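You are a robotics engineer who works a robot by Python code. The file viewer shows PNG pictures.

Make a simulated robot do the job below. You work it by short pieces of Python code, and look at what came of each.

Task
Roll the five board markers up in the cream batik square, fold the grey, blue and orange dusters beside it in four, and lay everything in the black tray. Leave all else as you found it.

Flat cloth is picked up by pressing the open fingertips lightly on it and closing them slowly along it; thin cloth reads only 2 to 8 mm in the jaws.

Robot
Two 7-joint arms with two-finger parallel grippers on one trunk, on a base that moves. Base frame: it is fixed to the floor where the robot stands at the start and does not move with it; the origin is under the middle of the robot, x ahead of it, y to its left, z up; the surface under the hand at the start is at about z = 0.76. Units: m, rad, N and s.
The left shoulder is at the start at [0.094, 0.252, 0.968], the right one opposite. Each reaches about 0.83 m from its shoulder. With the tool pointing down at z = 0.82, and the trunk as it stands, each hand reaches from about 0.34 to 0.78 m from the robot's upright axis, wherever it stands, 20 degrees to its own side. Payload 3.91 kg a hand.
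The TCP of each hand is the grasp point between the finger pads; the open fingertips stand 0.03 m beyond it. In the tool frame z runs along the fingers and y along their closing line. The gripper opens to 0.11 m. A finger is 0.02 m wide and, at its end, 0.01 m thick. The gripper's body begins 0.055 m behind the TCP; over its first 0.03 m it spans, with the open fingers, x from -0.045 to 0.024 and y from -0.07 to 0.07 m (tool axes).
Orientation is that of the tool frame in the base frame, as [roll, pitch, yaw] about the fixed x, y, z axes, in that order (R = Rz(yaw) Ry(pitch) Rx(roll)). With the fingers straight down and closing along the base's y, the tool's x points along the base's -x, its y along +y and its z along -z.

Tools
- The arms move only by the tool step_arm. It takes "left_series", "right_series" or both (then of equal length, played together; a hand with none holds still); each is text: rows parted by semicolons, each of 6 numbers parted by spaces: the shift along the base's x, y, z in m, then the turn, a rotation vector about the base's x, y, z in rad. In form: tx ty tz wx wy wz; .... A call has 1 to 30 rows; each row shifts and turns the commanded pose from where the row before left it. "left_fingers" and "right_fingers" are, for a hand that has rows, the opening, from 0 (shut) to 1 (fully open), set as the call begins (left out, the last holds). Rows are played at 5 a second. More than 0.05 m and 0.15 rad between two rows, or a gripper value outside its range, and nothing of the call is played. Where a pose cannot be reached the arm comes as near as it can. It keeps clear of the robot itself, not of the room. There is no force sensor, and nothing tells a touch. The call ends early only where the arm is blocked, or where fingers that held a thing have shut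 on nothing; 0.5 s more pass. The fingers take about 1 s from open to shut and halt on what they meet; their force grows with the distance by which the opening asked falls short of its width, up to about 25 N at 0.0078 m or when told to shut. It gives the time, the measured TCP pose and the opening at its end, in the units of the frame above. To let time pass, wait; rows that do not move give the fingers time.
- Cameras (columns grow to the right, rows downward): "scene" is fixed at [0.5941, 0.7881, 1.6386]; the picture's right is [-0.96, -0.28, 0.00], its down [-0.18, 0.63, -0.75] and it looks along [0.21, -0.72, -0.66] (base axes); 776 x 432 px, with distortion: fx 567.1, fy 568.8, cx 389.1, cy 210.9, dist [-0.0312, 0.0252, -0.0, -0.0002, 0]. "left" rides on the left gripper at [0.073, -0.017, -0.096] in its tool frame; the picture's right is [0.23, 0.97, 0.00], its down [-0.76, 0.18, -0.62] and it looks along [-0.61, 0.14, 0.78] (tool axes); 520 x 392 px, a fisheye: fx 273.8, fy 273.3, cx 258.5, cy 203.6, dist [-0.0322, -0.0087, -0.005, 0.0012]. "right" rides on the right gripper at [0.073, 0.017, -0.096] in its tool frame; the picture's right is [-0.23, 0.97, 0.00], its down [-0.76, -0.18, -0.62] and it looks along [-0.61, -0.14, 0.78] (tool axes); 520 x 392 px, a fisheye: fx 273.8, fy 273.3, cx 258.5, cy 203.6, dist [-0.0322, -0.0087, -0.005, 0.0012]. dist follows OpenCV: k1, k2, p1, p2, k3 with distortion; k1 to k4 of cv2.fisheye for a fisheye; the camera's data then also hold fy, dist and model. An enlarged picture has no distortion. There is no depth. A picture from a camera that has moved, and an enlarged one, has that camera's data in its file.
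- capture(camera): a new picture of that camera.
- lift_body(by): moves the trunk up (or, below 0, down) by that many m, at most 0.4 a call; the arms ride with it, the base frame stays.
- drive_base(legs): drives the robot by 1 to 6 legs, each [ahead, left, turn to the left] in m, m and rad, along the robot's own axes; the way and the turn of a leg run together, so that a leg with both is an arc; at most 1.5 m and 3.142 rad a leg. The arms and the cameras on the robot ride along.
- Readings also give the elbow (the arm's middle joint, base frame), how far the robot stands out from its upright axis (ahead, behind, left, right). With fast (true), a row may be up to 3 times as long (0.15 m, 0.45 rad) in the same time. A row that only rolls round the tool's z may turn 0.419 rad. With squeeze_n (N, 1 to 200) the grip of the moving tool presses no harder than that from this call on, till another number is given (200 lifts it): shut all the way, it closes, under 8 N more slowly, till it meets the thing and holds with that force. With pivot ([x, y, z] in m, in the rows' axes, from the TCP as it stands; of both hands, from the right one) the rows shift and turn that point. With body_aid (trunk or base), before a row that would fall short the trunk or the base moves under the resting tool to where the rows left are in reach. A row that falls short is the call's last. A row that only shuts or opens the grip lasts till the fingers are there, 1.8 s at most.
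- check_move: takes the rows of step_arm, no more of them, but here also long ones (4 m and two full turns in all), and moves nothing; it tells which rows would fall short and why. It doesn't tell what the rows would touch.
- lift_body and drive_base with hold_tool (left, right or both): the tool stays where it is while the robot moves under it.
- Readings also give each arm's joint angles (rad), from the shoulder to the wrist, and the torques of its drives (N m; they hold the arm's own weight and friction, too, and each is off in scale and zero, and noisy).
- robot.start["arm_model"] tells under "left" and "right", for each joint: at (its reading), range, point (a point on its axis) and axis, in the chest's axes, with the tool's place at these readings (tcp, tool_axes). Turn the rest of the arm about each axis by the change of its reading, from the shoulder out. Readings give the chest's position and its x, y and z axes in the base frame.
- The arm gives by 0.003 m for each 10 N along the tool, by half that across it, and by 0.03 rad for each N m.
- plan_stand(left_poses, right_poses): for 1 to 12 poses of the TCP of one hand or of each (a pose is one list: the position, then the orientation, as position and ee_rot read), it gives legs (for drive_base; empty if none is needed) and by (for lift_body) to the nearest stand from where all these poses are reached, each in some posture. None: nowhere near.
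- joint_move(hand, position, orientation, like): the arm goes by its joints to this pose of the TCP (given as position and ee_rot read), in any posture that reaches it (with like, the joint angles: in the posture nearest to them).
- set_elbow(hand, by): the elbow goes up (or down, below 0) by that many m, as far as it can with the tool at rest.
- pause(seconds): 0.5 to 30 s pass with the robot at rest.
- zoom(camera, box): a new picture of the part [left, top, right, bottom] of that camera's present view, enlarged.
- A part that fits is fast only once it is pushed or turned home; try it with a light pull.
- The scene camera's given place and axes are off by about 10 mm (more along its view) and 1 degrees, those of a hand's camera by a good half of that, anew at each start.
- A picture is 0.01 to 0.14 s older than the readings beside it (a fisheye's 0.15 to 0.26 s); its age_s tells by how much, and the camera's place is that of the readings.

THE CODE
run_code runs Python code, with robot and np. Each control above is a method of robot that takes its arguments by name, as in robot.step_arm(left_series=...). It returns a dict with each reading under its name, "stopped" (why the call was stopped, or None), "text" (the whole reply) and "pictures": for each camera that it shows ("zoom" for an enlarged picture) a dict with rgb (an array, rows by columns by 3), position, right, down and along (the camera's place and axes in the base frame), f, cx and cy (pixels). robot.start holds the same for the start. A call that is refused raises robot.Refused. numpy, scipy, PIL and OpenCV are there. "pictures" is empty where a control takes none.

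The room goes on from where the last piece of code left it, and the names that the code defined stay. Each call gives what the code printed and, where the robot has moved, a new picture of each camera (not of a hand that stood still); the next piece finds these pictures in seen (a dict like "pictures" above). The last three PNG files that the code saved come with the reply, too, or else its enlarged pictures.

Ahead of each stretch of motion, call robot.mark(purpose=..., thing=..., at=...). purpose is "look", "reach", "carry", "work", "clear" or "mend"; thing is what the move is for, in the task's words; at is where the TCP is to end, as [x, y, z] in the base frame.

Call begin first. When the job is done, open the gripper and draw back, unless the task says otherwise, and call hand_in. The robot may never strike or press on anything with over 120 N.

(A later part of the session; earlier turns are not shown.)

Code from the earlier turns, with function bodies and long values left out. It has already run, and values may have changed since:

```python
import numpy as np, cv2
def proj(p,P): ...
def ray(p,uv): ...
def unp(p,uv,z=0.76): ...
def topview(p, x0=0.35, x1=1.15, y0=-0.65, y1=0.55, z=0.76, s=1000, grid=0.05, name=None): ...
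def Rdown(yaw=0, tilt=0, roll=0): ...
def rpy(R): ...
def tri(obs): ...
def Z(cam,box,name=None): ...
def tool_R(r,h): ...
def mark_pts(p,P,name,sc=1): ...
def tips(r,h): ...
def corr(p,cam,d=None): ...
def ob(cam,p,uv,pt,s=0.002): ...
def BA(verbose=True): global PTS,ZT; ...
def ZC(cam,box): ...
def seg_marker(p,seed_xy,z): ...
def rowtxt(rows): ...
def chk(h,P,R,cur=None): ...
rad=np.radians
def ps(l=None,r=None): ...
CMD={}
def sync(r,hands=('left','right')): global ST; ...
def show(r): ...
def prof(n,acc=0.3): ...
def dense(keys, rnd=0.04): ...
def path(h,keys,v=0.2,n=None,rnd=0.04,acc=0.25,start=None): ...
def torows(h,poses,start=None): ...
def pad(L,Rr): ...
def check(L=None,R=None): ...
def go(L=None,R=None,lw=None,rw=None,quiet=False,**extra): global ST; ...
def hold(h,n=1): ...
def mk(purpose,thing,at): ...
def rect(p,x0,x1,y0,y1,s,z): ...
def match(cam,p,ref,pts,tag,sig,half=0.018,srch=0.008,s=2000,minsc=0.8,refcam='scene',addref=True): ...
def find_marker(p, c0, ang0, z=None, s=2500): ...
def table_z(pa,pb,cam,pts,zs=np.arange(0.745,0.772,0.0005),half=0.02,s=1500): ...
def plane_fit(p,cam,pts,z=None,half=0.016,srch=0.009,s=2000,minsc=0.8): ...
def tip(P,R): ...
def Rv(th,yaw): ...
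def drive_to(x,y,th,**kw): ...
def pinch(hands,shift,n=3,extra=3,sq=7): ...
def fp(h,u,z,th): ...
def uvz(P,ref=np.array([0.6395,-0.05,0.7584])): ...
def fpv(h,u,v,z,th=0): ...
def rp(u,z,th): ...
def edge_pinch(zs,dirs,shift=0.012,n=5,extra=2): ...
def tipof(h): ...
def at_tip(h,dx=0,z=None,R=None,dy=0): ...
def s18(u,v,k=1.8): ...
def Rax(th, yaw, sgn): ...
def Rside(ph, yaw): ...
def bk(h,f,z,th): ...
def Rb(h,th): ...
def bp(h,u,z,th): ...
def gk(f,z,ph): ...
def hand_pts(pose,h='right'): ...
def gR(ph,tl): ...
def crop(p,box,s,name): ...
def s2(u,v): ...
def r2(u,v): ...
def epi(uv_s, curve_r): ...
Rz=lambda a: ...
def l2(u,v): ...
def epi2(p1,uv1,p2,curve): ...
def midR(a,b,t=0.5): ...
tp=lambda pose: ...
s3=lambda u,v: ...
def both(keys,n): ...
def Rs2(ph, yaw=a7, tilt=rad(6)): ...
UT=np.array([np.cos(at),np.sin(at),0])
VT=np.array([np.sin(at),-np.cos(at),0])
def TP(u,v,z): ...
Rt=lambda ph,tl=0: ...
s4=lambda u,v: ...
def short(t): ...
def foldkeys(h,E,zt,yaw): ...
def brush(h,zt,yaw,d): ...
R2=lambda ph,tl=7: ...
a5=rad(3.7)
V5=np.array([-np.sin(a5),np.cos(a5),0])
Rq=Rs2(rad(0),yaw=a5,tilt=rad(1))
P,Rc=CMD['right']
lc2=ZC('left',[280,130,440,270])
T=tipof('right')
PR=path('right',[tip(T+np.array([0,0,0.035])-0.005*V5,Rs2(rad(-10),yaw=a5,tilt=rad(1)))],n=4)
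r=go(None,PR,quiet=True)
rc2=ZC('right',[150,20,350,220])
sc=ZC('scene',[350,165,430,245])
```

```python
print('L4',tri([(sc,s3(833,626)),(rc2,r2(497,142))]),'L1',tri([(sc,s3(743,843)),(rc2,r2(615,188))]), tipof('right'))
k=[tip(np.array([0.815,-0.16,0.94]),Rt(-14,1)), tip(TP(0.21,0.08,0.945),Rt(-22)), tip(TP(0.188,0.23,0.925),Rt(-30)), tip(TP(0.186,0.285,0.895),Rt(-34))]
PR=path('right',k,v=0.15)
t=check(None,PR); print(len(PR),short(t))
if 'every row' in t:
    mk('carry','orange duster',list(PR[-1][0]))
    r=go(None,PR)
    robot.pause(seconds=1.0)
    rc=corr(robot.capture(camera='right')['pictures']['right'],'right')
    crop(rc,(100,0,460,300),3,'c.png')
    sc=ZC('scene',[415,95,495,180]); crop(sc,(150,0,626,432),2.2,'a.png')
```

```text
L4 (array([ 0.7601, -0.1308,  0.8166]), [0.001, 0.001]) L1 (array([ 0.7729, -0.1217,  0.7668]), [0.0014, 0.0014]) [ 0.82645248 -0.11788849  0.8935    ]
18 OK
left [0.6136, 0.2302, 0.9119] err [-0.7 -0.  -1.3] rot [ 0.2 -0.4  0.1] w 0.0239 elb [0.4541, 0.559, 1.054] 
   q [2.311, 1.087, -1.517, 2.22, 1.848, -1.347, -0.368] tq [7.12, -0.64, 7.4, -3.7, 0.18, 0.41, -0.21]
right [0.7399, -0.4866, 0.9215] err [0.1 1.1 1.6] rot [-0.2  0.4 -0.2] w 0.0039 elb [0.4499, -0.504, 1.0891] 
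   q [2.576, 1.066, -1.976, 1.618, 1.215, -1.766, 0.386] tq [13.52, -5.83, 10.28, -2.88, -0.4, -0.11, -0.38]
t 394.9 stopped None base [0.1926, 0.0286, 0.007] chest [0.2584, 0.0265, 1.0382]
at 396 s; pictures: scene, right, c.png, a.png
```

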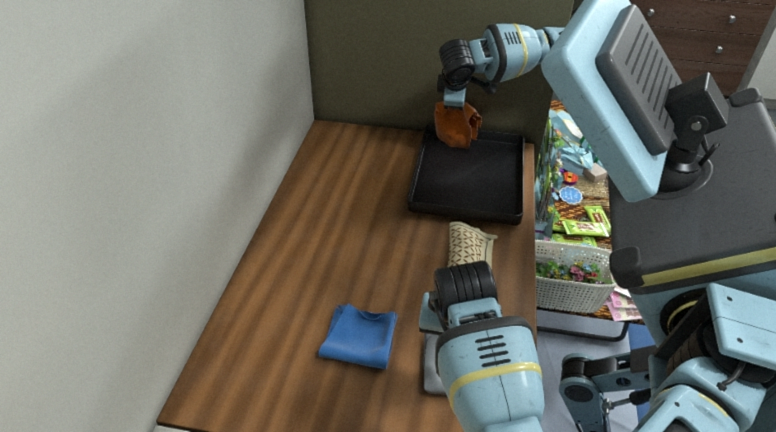

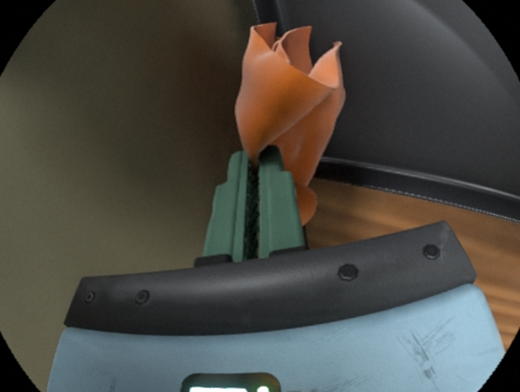

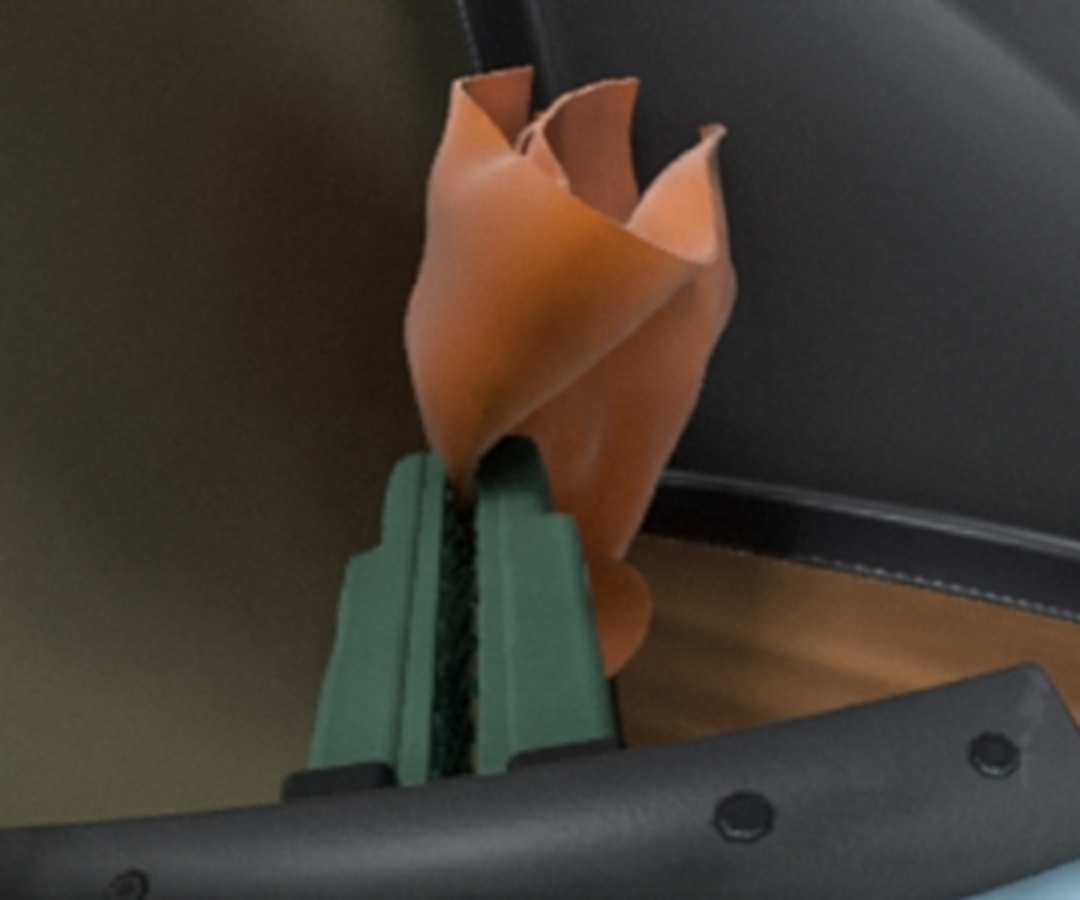

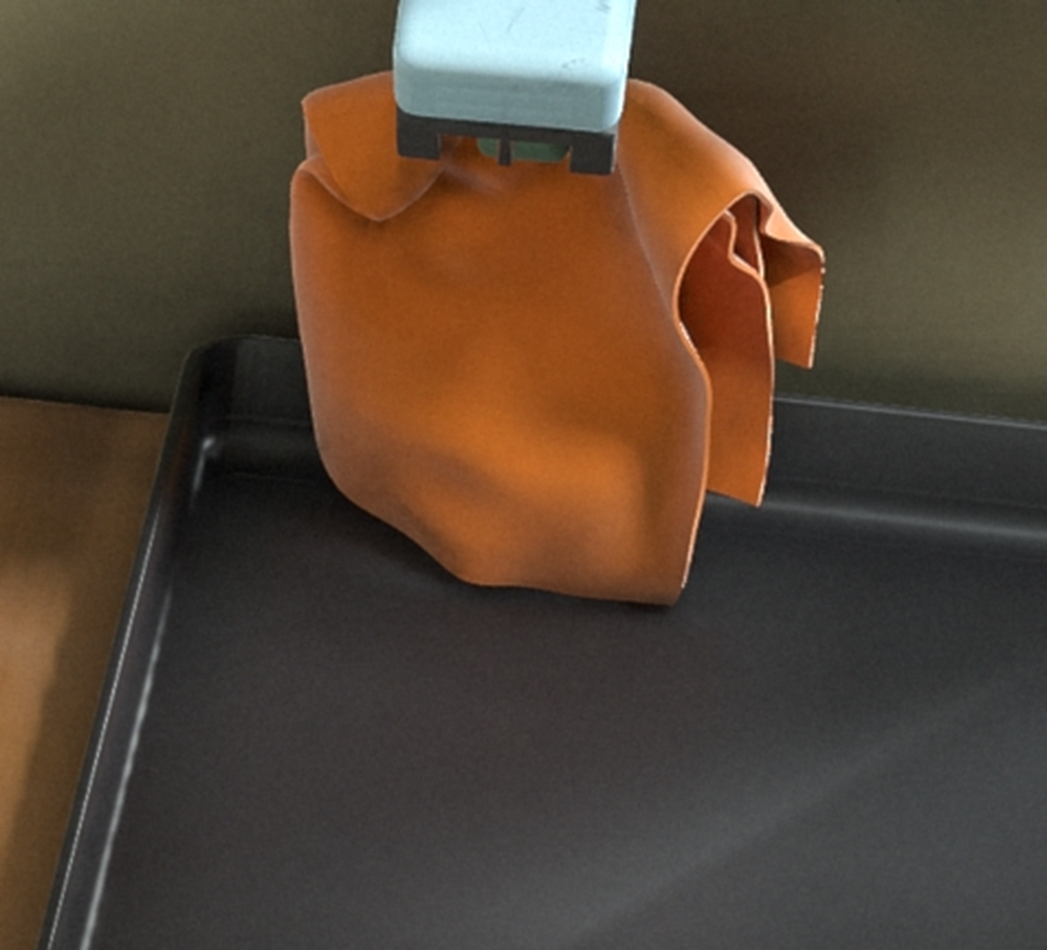

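```python
def uv(P):
    d=np.array(P)-np.array([0.532,-0.236,0]); return np.round([d@UT,d@VT,P[2]],3)
c3=lambda u,v:(100+u/3,v/3)
for nm,a,b in [('L1',(682,592),(703,128)),('L2',(760,505),(637,79)),('L4',(811,366),(531,66))]:
    P,e=tri([(sc,s3(*a)),(rc,c3(*b))]); print(nm,P,uv(P),e)
print('tips',uv(tipof('right')))
for nm,p,z in [('floor FR corner',(208,448),0.763),('rim FR',(200,345),0.787),('floor R edge',(1040,530),0.763),('floor far edge',(90,945),0.763)]:
    print(nm,uv(np.array(unp(sc,s3(*p),z)).ravel()))
for nm,p,z in [('floor R',(560,85),0.768),('rim R',(462,30),0.795),('floor far',(700,480),0.768),('floor far2',(1070,550),0.768),('rim far',(800,568),0.795)]:
    print(nm,uv(np.array(unp(rc,c3(*p),z)).ravel()))
```

```text
L1 [ 0.6958 -0.505   0.7671] [0.141 0.282 0.767] [0.0007, 0.0007]
L2 [ 0.6798 -0.5137  0.7892] [0.124 0.289 0.789] [0.0001, 0.0001]
L4 [ 0.6728 -0.5245  0.8229] [0.116 0.299 0.823] [0.0003, 0.0003]
tips [0.186 0.285 0.895]
floor FR corner [0.261 0.328 0.763]
rim FR [0.266 0.337 0.787]
floor R edge [0.055 0.331 0.763]
floor far edge [0.262 0.121 0.763]
floor R [0.123 0.324 0.768]
rim R [0.101 0.334 0.795]
floor far [0.261 0.299 0.768]
floor far2 [0.263 0.169 0.768]
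rim far [0.27  0.255 0.795]
at 396 s; pictures: none, as the robot has not moved
```

```python
PR=path('right',[tip(TP(0.186,0.283,0.845),Rt(-34))],n=6)
r=go(None,PR,quiet=True)
rc=corr(robot.capture(camera='right')['pictures']['right'],'right')
crop(rc,(100,0,460,300),3,'c.png')
sc=ZC('scene',[415,105,495,185]); crop(sc,(150,0,626,432),2.2,'a.png')
```

```text
at 398 s; pictures: scene, right, c.png, a.png
```

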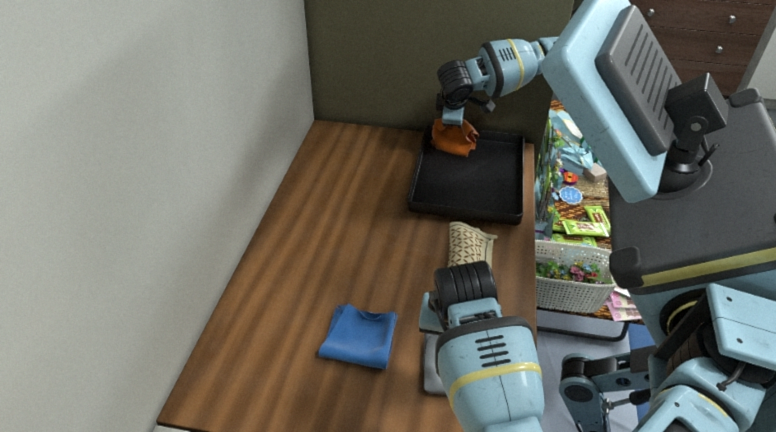

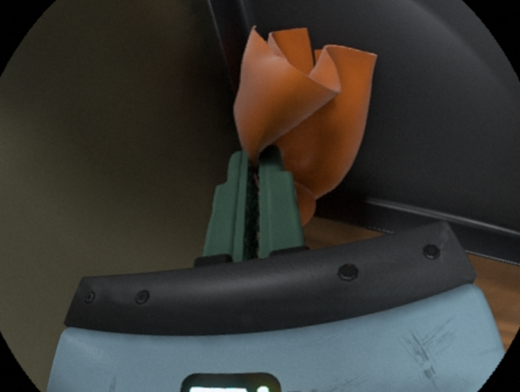

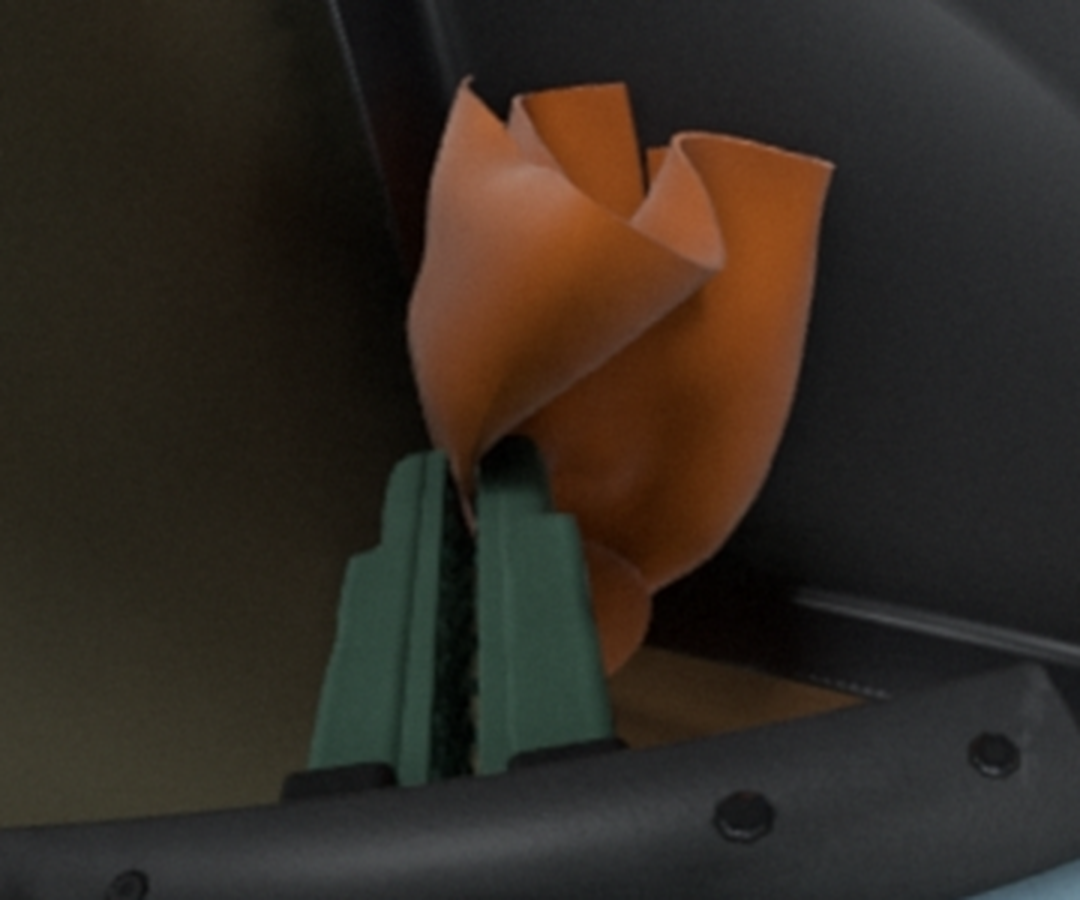

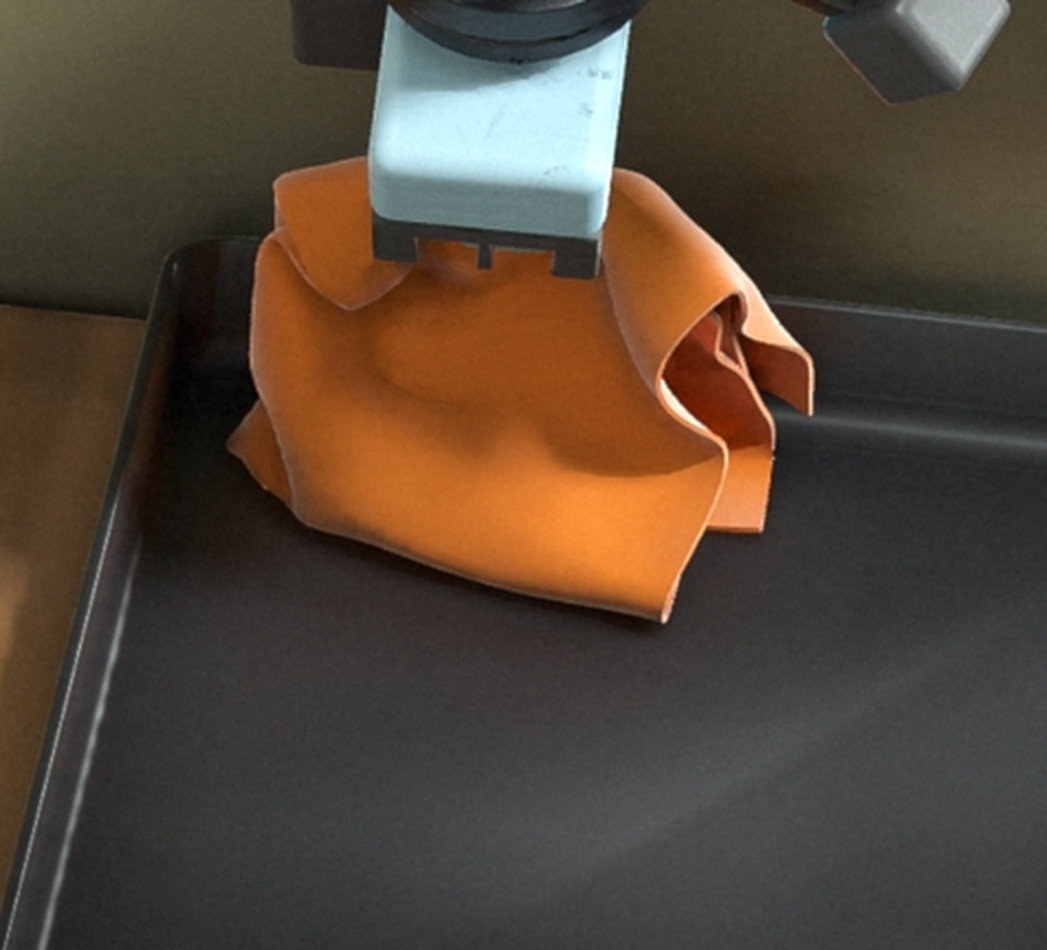

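```python
k=[tip(TP(0.186,0.29,0.882),Rt(-34)), tip(TP(0.186,0.310,0.900),Rt(-35))]
PR1=path('right',k,n=6,rnd=0.01)
k=[tip(TP(0.186,0.302,0.888),Rt(-34)), tip(TP(0.186,0.281,0.866),Rt(-31)), tip(TP(0.186,0.262,0.842),Rt(-28)), tip(TP(0.186,0.243,0.818),Rt(-26))]
PR2=path('right',k,n=8,rnd=0.01,start=PR1[-1])
PR=PR1+[PR1[-1]]+PR2
t=check(None,PR); print(short(t))
if 'every row' in t:
    mk('carry','orange duster',list(PR[-1][0]))
    r=go(None,PR)
    rc=corr(robot.capture(camera='right')['pictures']['right'],'right')
    crop(rc,(100,0,460,300),3,'c.png')
    sc=ZC('scene',[415,110,495,190]); crop(sc,(150,0,626,432),2.2,'a.png')
```

```text
OK
left [0.6135, 0.23, 0.912] err [-0.8 -0.2 -1.2] rot [ 0.2 -0.4 -0. ] w 0.0239 elb [0.4541, 0.559, 1.053] 
   q [2.314, 1.087, -1.513, 2.218, 1.852, -1.351, -0.367] tq [7.03, 0.41, 7.58, -3.6, 0.06, 0.39, -0.17]
right [0.7366, -0.4492, 0.8467] err [0.  0.3 1.7] rot [-0.1  0.2 -0.1] w 0.0039 elb [0.4582, -0.5028, 1.065] 
   q [2.45, 1.061, -1.974, 1.662, 1.292, -1.623, 0.504] tq [13.67, -3.98, 10.24, -2.22, -0.22, -0.09, -0.28]
t 401.4 stopped None base [0.1926, 0.0285, 0.007] chest [0.2585, 0.0263, 1.0366]
at 401 s; pictures: scene, right, c.png, a.png
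```

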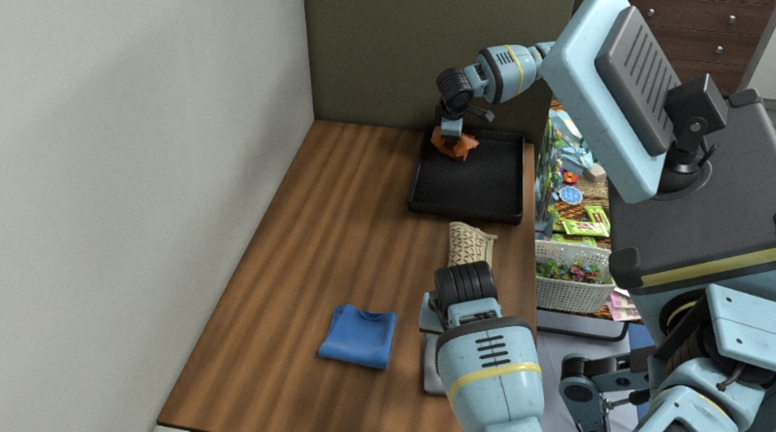

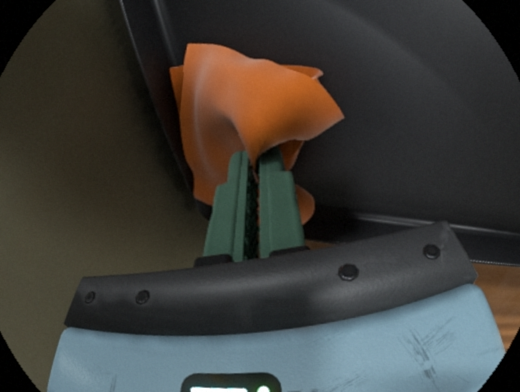

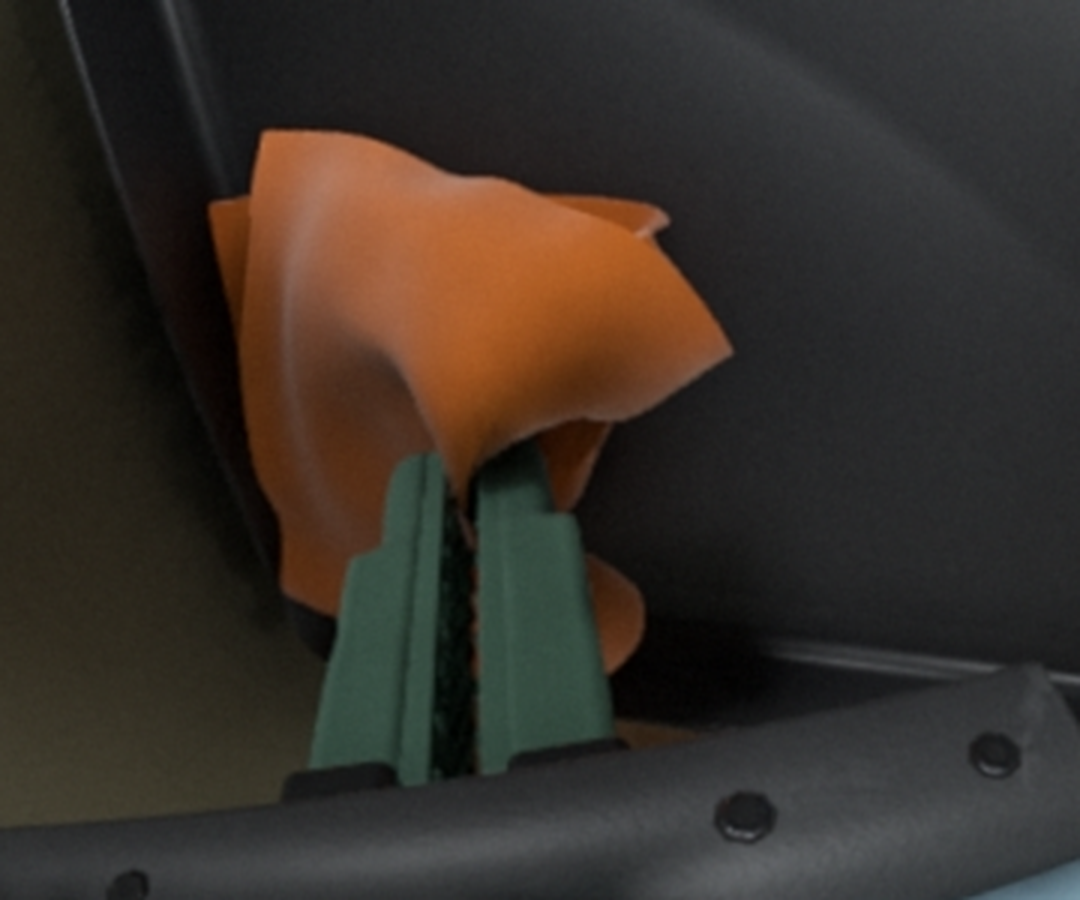

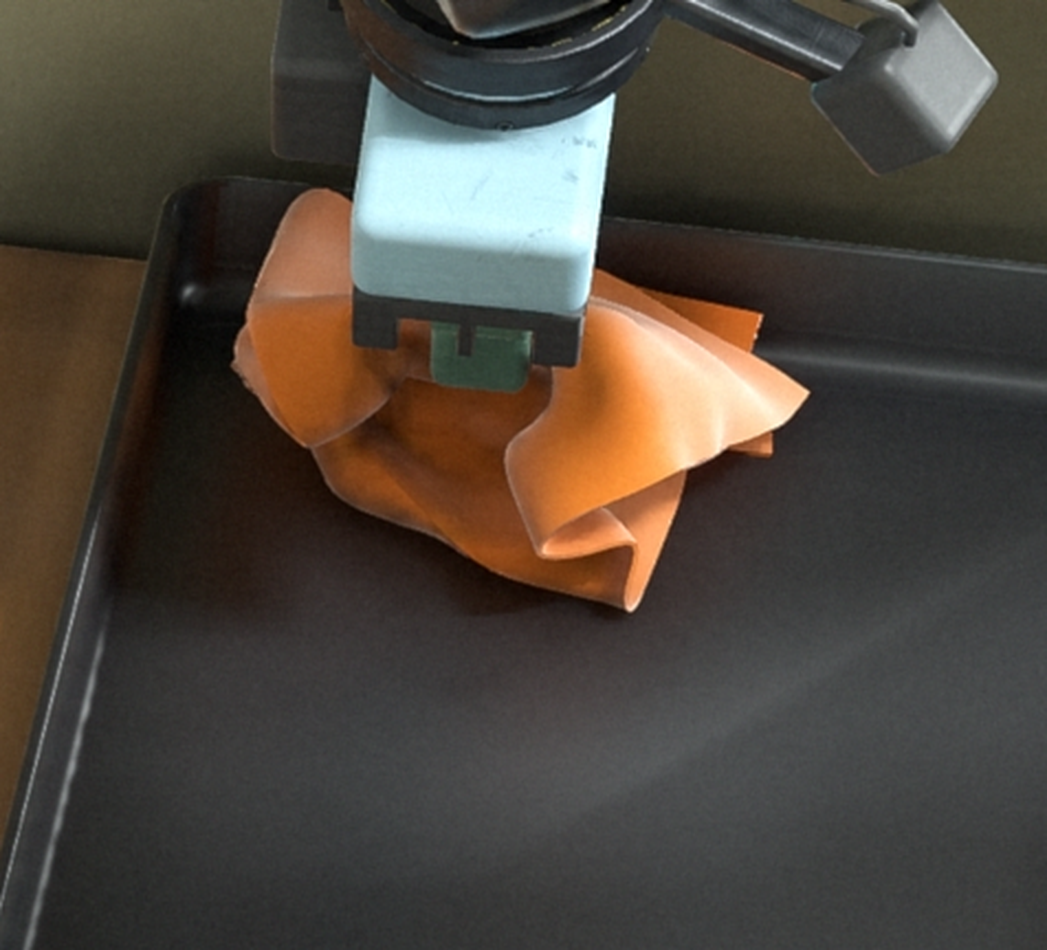

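```python
k=[tip(TP(0.186,0.215,0.803),Rt(-28)), tip(TP(0.186,0.188,0.793),Rt(-30))]
PR=path('right',k,n=7)
r=go(None,PR,quiet=True)
rc=corr(robot.capture(camera='right')['pictures']['right'],'right')
crop(rc,(40,0,400,300),3,'c.png')
sc=ZC('scene',[415,115,495,195]); crop(sc,(150,0,626,432),2.2,'a.png')
```

```text
at 403 s; pictures: scene, right, c.png, a.png
```

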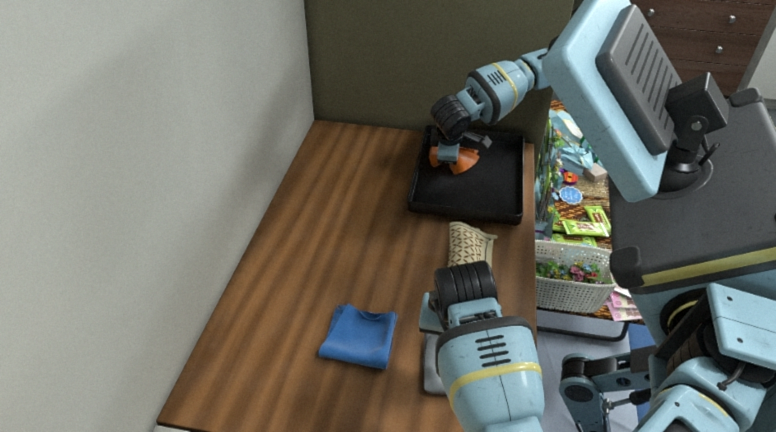

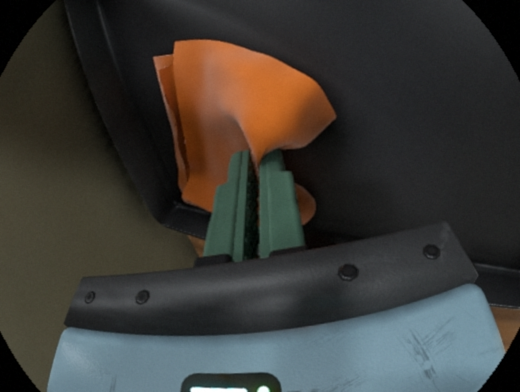

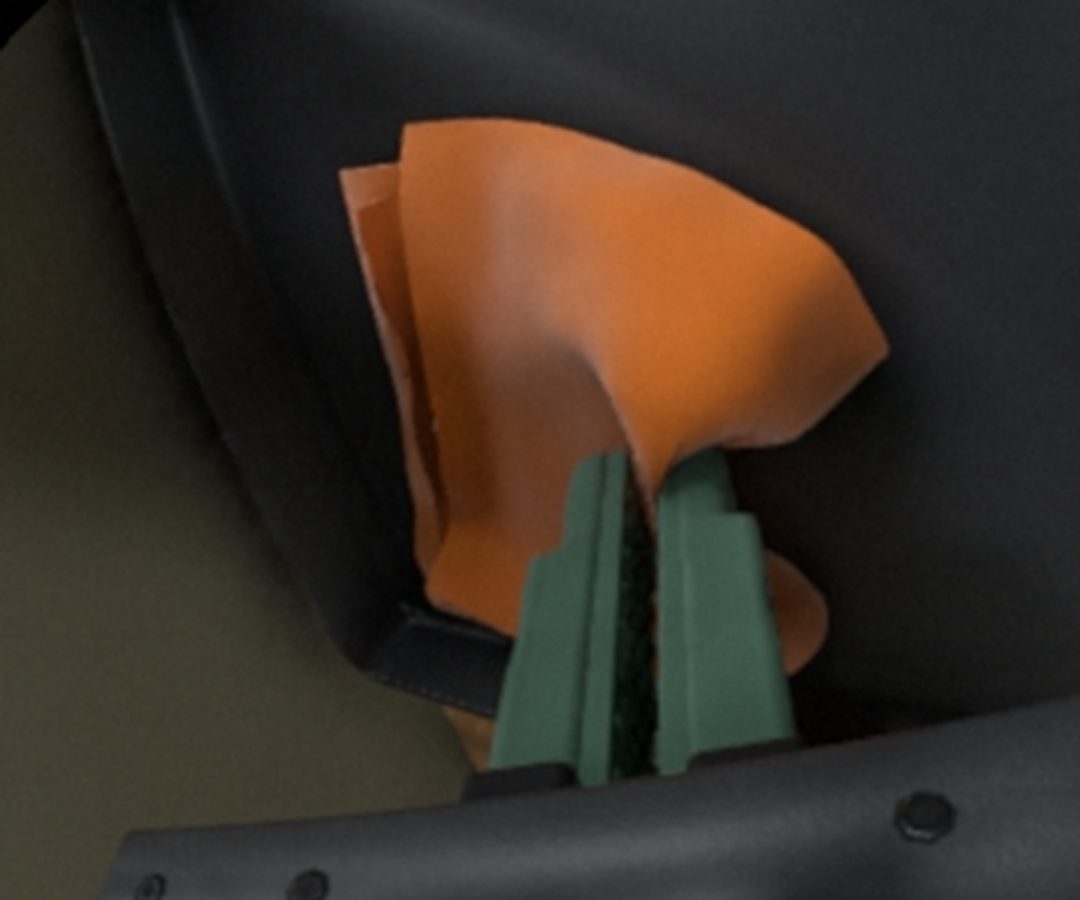

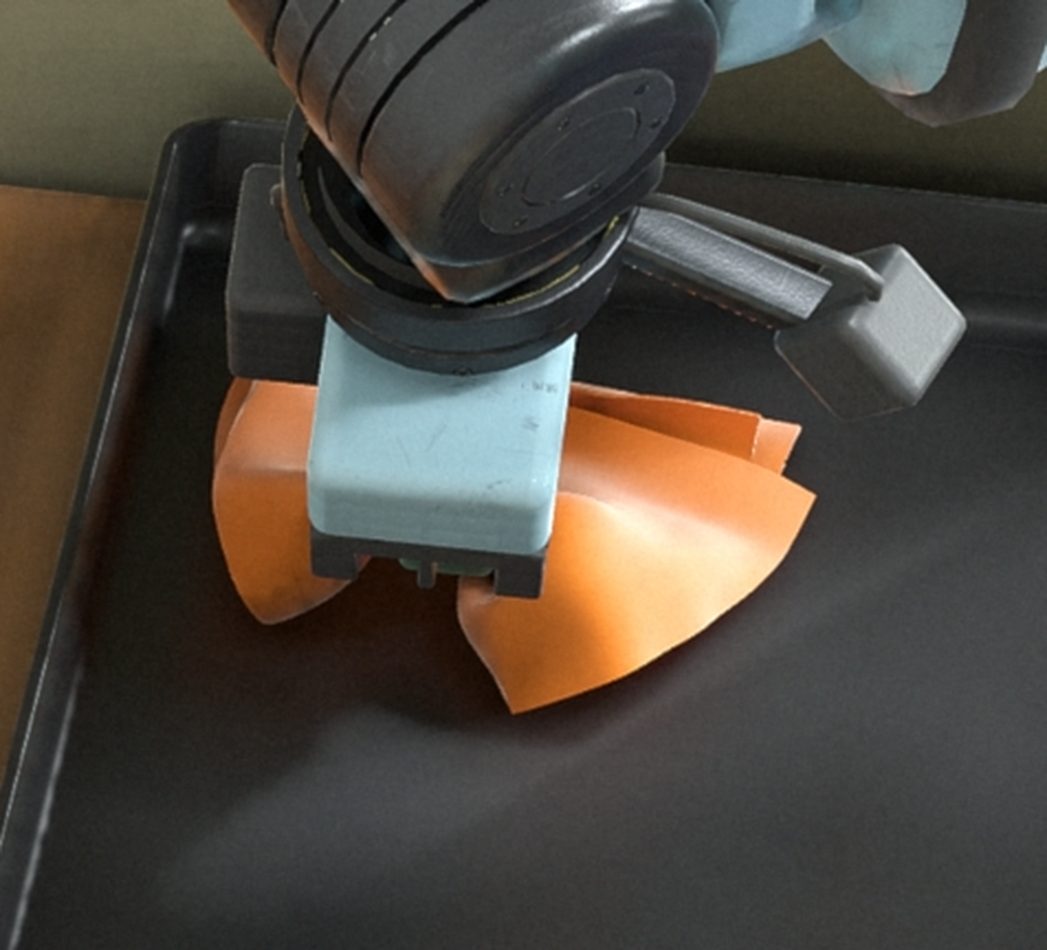

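```python
rc2=ZC('right',[135,25,225,135]); crop(rc2,(0,0,520,520),2,'b.png')
sc2=ZC('scene',[455,140,487,175]); crop(sc2,(150,0,626,432),2.2,'a.png')
for nm,a,b in [('low',(800,425),(340,172)),('L3',(757,414),(358,210)),('L4',(815,495),(405,125)),('spine near',(513,713),(888,352))]:
    P,e=tri([(sc,s3(*a)),(rc,(40+b[0]/3,b[1]/3))]); print(nm,uv(P),e)
```

```text
low [0.115 0.295 0.752] [0.0003, 0.0003]
L3 [0.125 0.26  0.777] [0.0005, 0.0005]
L4 [0.11  0.256 0.76 ] [0.0001, 0.0001]
spine near [0.17  0.151 0.768] [0.0006, 0.0006]
at 403 s; pictures: b.png, a.png
```

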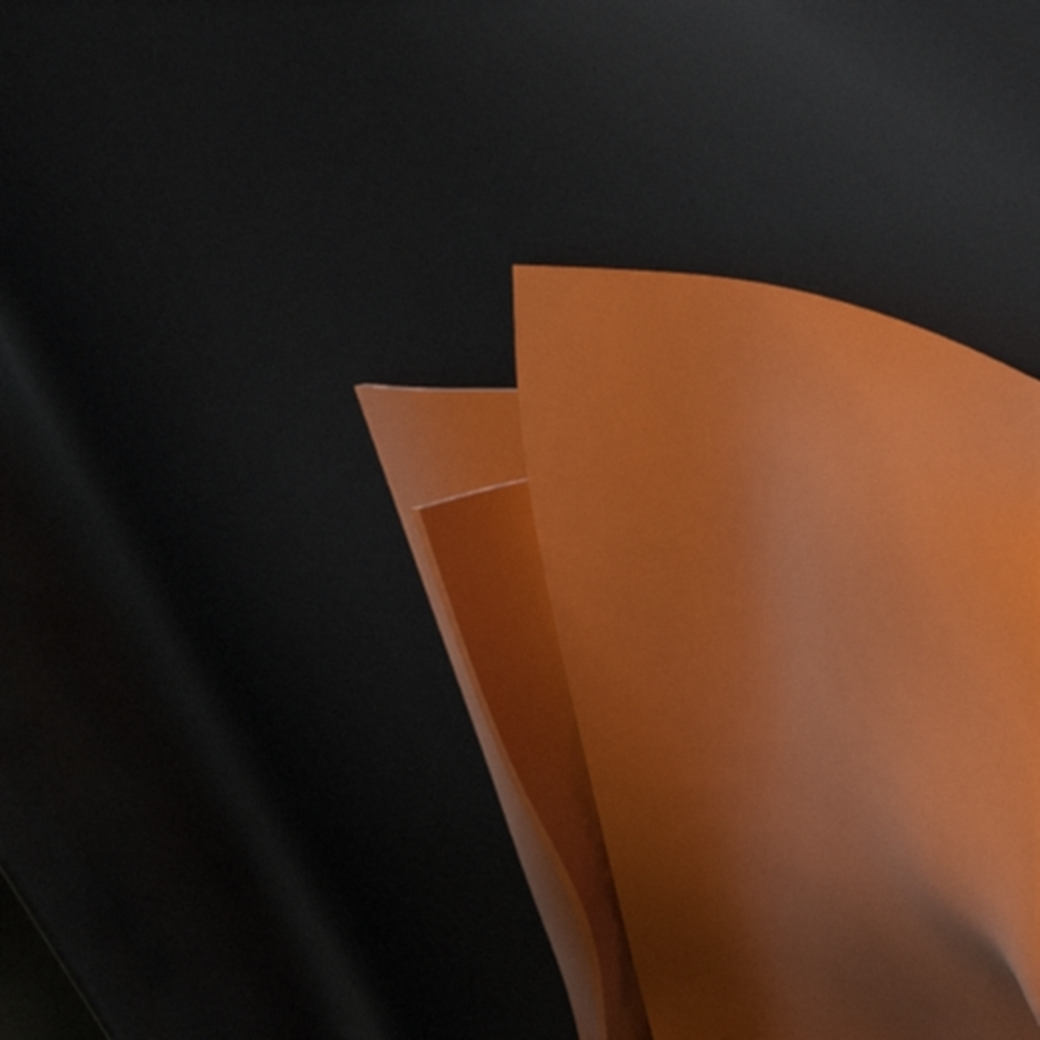

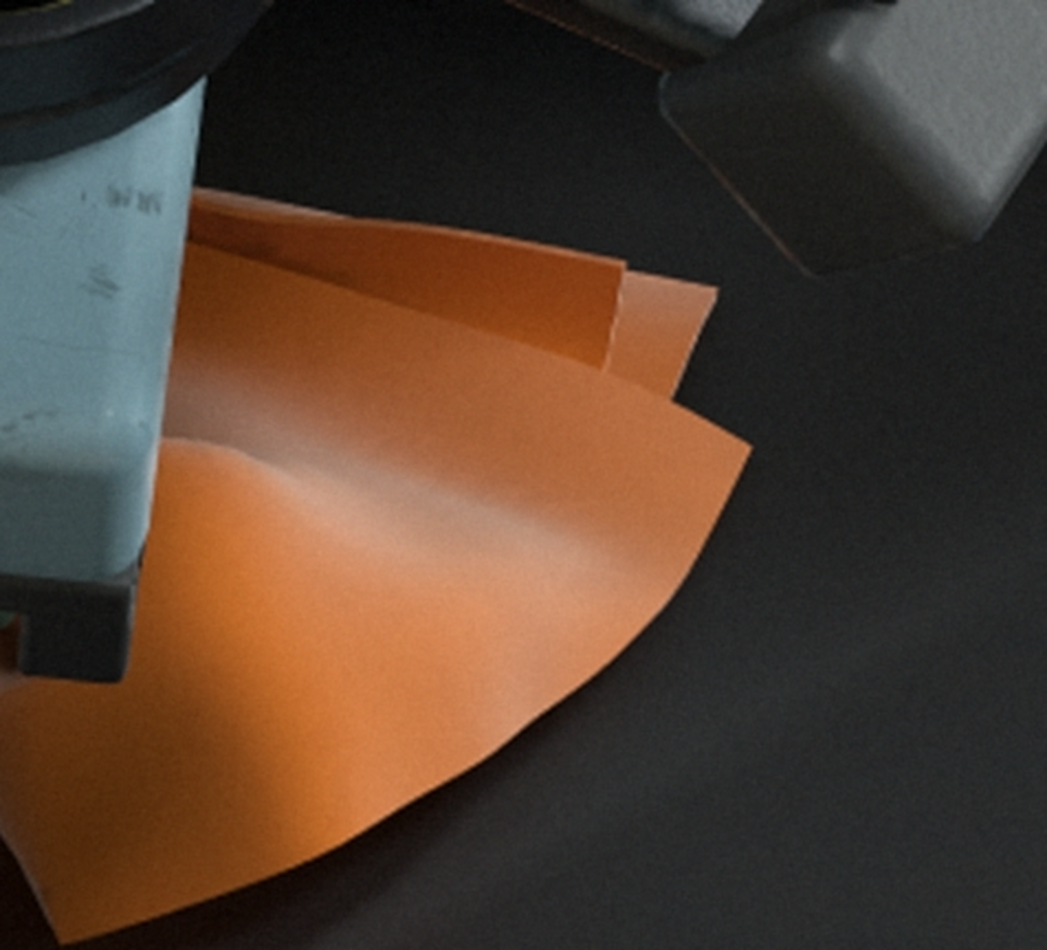

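```python
k=[tip(TP(0.186,0.197,0.786),Rt(-22)), tip(TP(0.186,0.206,0.779),Rt(-10))]
PR=path('right',k,n=5)
r=go(None,PR,quiet=True)
mk('clear','orange duster',list(tip(TP(0.186,0.18,0.83),Rt(-10))[0]))
k=[tip(TP(0.186,0.188,0.779),Rt(-6))]
PR=path('right',k,n=4)+path('right',[tip(TP(0.186,0.176,0.79),Rt(-6)),tip(TP(0.186,0.172,0.83),Rt(-6))],n=5,start=k[-1])
r=go(None,PR,rw=0.046)
rc=corr(robot.capture(camera='right')['pictures']['right'],'right')
crop(rc,(40,0,400,300),3,'c.png')
sc=ZC('scene',[415,115,495,195]); crop(sc,(150,0,626,432),2.2,'a.png')
topview(rc,0.62,0.84,-0.58,-0.33,z=0.77,s=3600,grid=0.02,name='b.png')
```

```text
left [0.6135, 0.2301, 0.9119] err [-0.8 -0.1 -1.3] rot [ 0.2 -0.4 -0. ] w 0.0239 elb [0.4542, 0.5588, 1.0509] 
   q [2.32, 1.087, -1.51, 2.218, 1.857, -1.354, -0.365] tq [7.25, -0.45, 7.64, -4.0, 0.13, 0.41, -0.16]
right [0.7306, -0.3876, 0.8618] err [-0.9  1.1  2. ] rot [-0.3 -0.1 -0.1] w 0.0458 elb [0.4529, -0.5051, 1.065] 
   q [2.456, 1.08, -1.869, 1.665, 1.599, -1.56, 0.485] tq [13.47, -4.73, 10.59, -2.59, 0.18, -0.03, -0.34]
t 406.8 stopped None base [0.1926, 0.0286, 0.007] chest [0.2591, 0.0265, 1.034]
at 407 s; pictures: scene, right, c.png, a.png, b.png
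```

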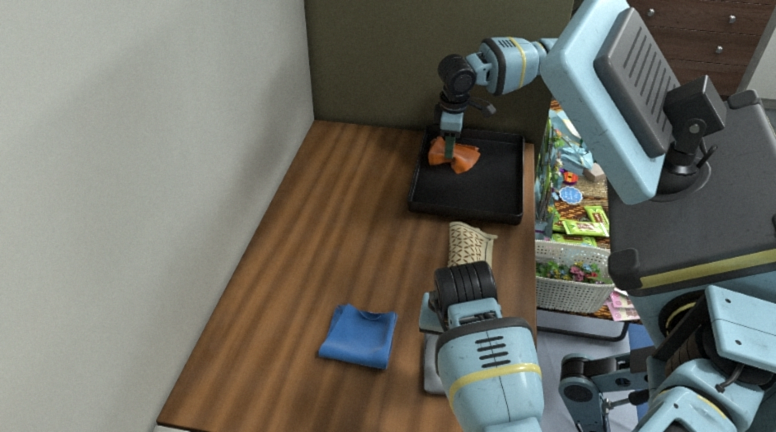

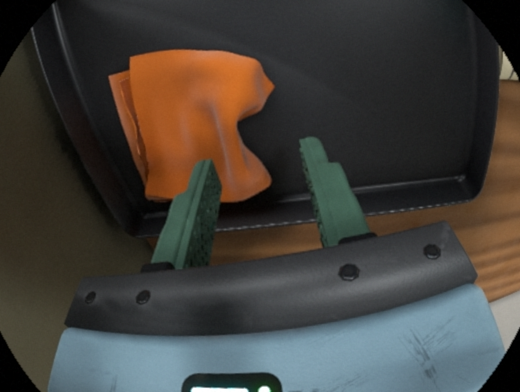

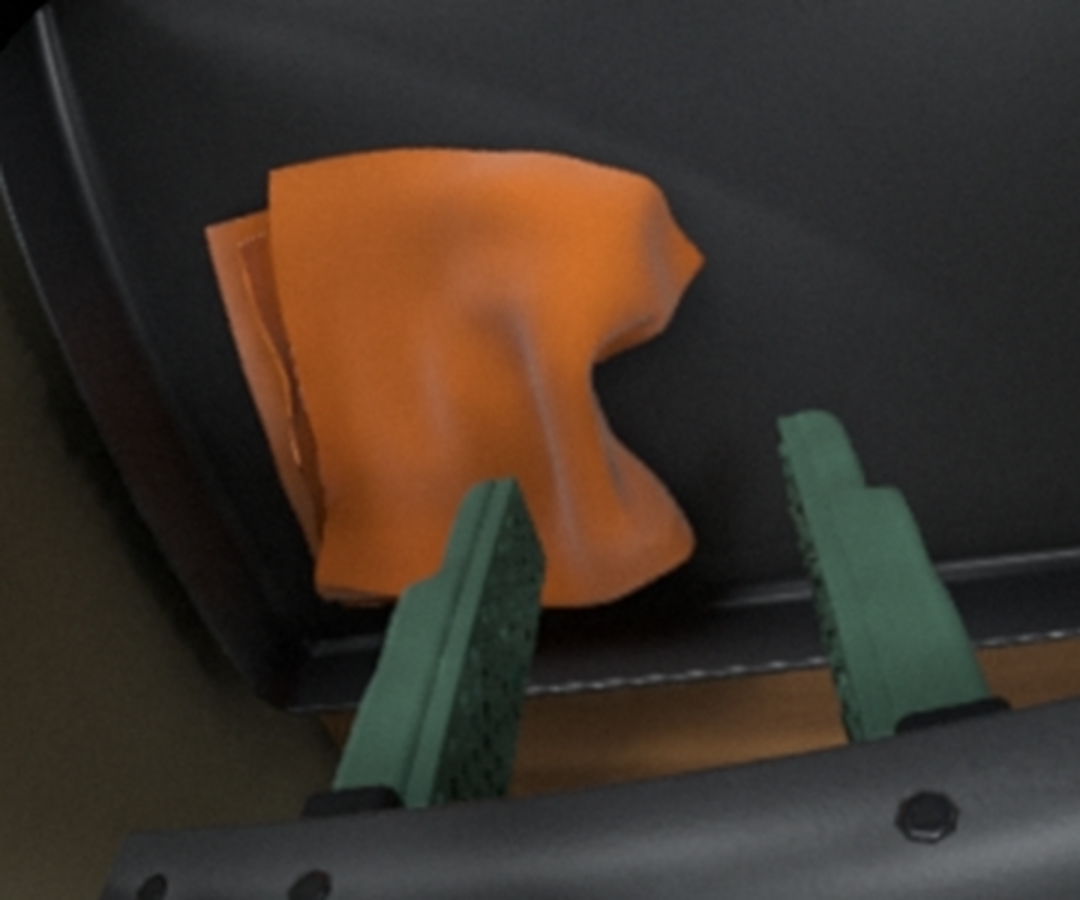

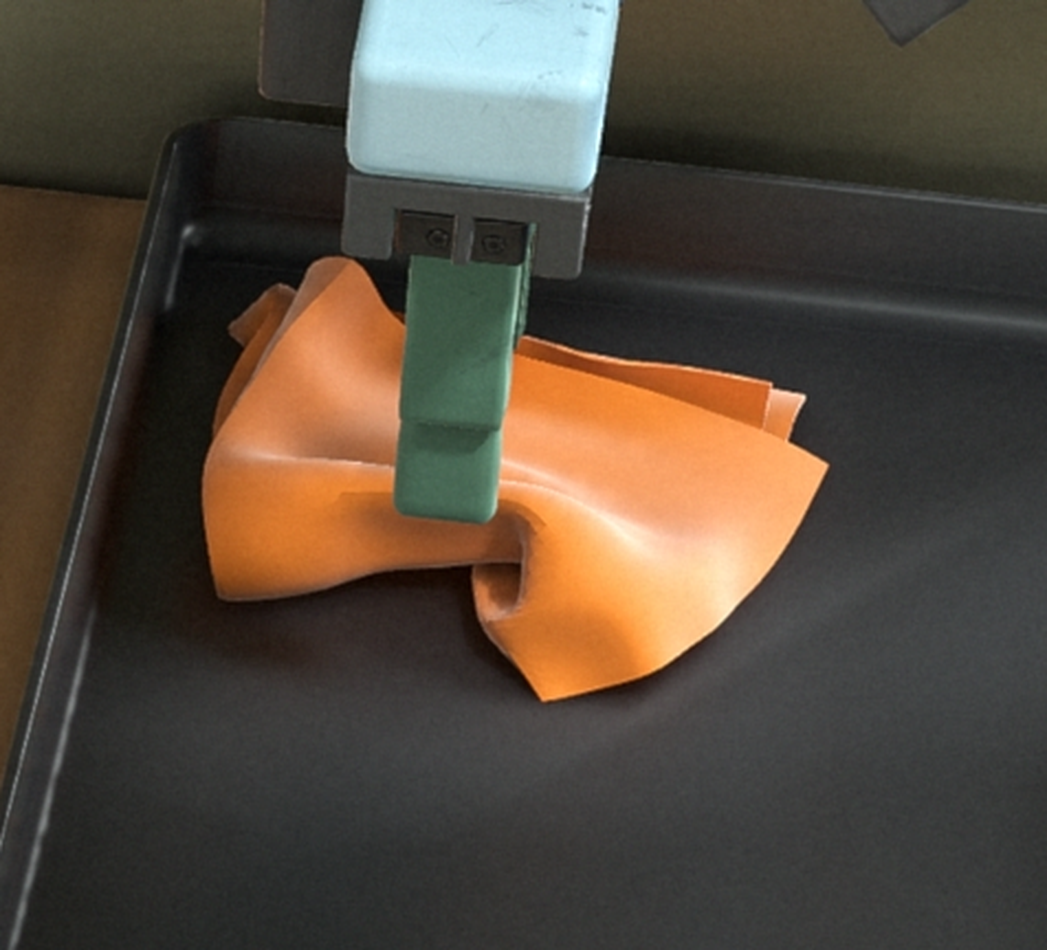

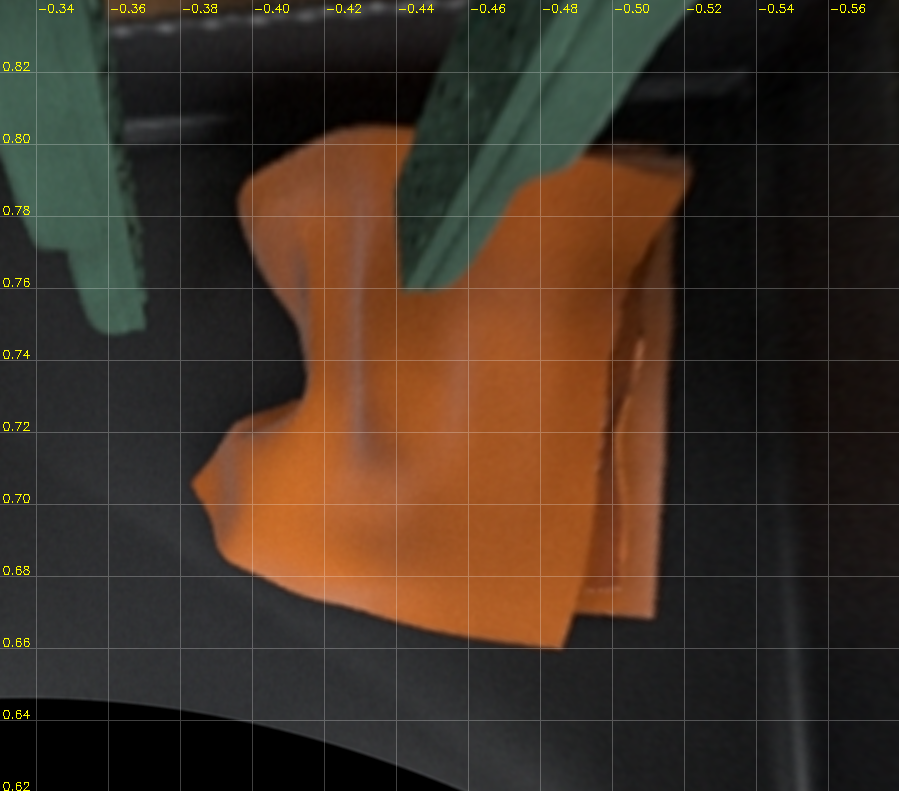

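```python
k=[tip(TP(0.192,0.222,0.80),Rt(2)), tip(TP(0.192,0.229,0.769),Rt(3))]
PR=path('right',k,n=7)
mk('work','orange duster',list(PR[-1][0]))
r=go(None,PR,rw=0.006)
rc2=ZC('right',[130,20,370,260]); crop(rc2,(0,0,520,520),2,'b.png')
sc=ZC('scene',[415,115,495,195]); crop(sc,(150,0,626,432),2.2,'a.png')
```

```text
left [0.6133, 0.2303, 0.912] err [-1.   0.1 -1.2] rot [ 0.1 -0.5 -0. ] w 0.0239 elb [0.454, 0.5591, 1.054] 
   q [2.311, 1.087, -1.515, 2.22, 1.848, -1.347, -0.368] tq [6.99, -0.84, 7.56, -3.76, 0.13, 0.4, -0.15]
right [0.7427, -0.4492, 0.8027] err [0.1 0.5 3.7] rot [ 0.1 -0.2  0.1] w 0.0047 elb [0.4431, -0.5141, 1.039] 
   q [2.293, 1.131, -1.855, 1.421, 1.703, -1.395, 0.183] tq [11.32, -2.31, 8.99, -1.74, 0.22, 0.15, -0.33]
t 408.8 stopped None base [0.1926, 0.0285, 0.007] chest [0.258, 0.0268, 1.0381]
at 409 s; pictures: scene, right, b.png, a.png
```

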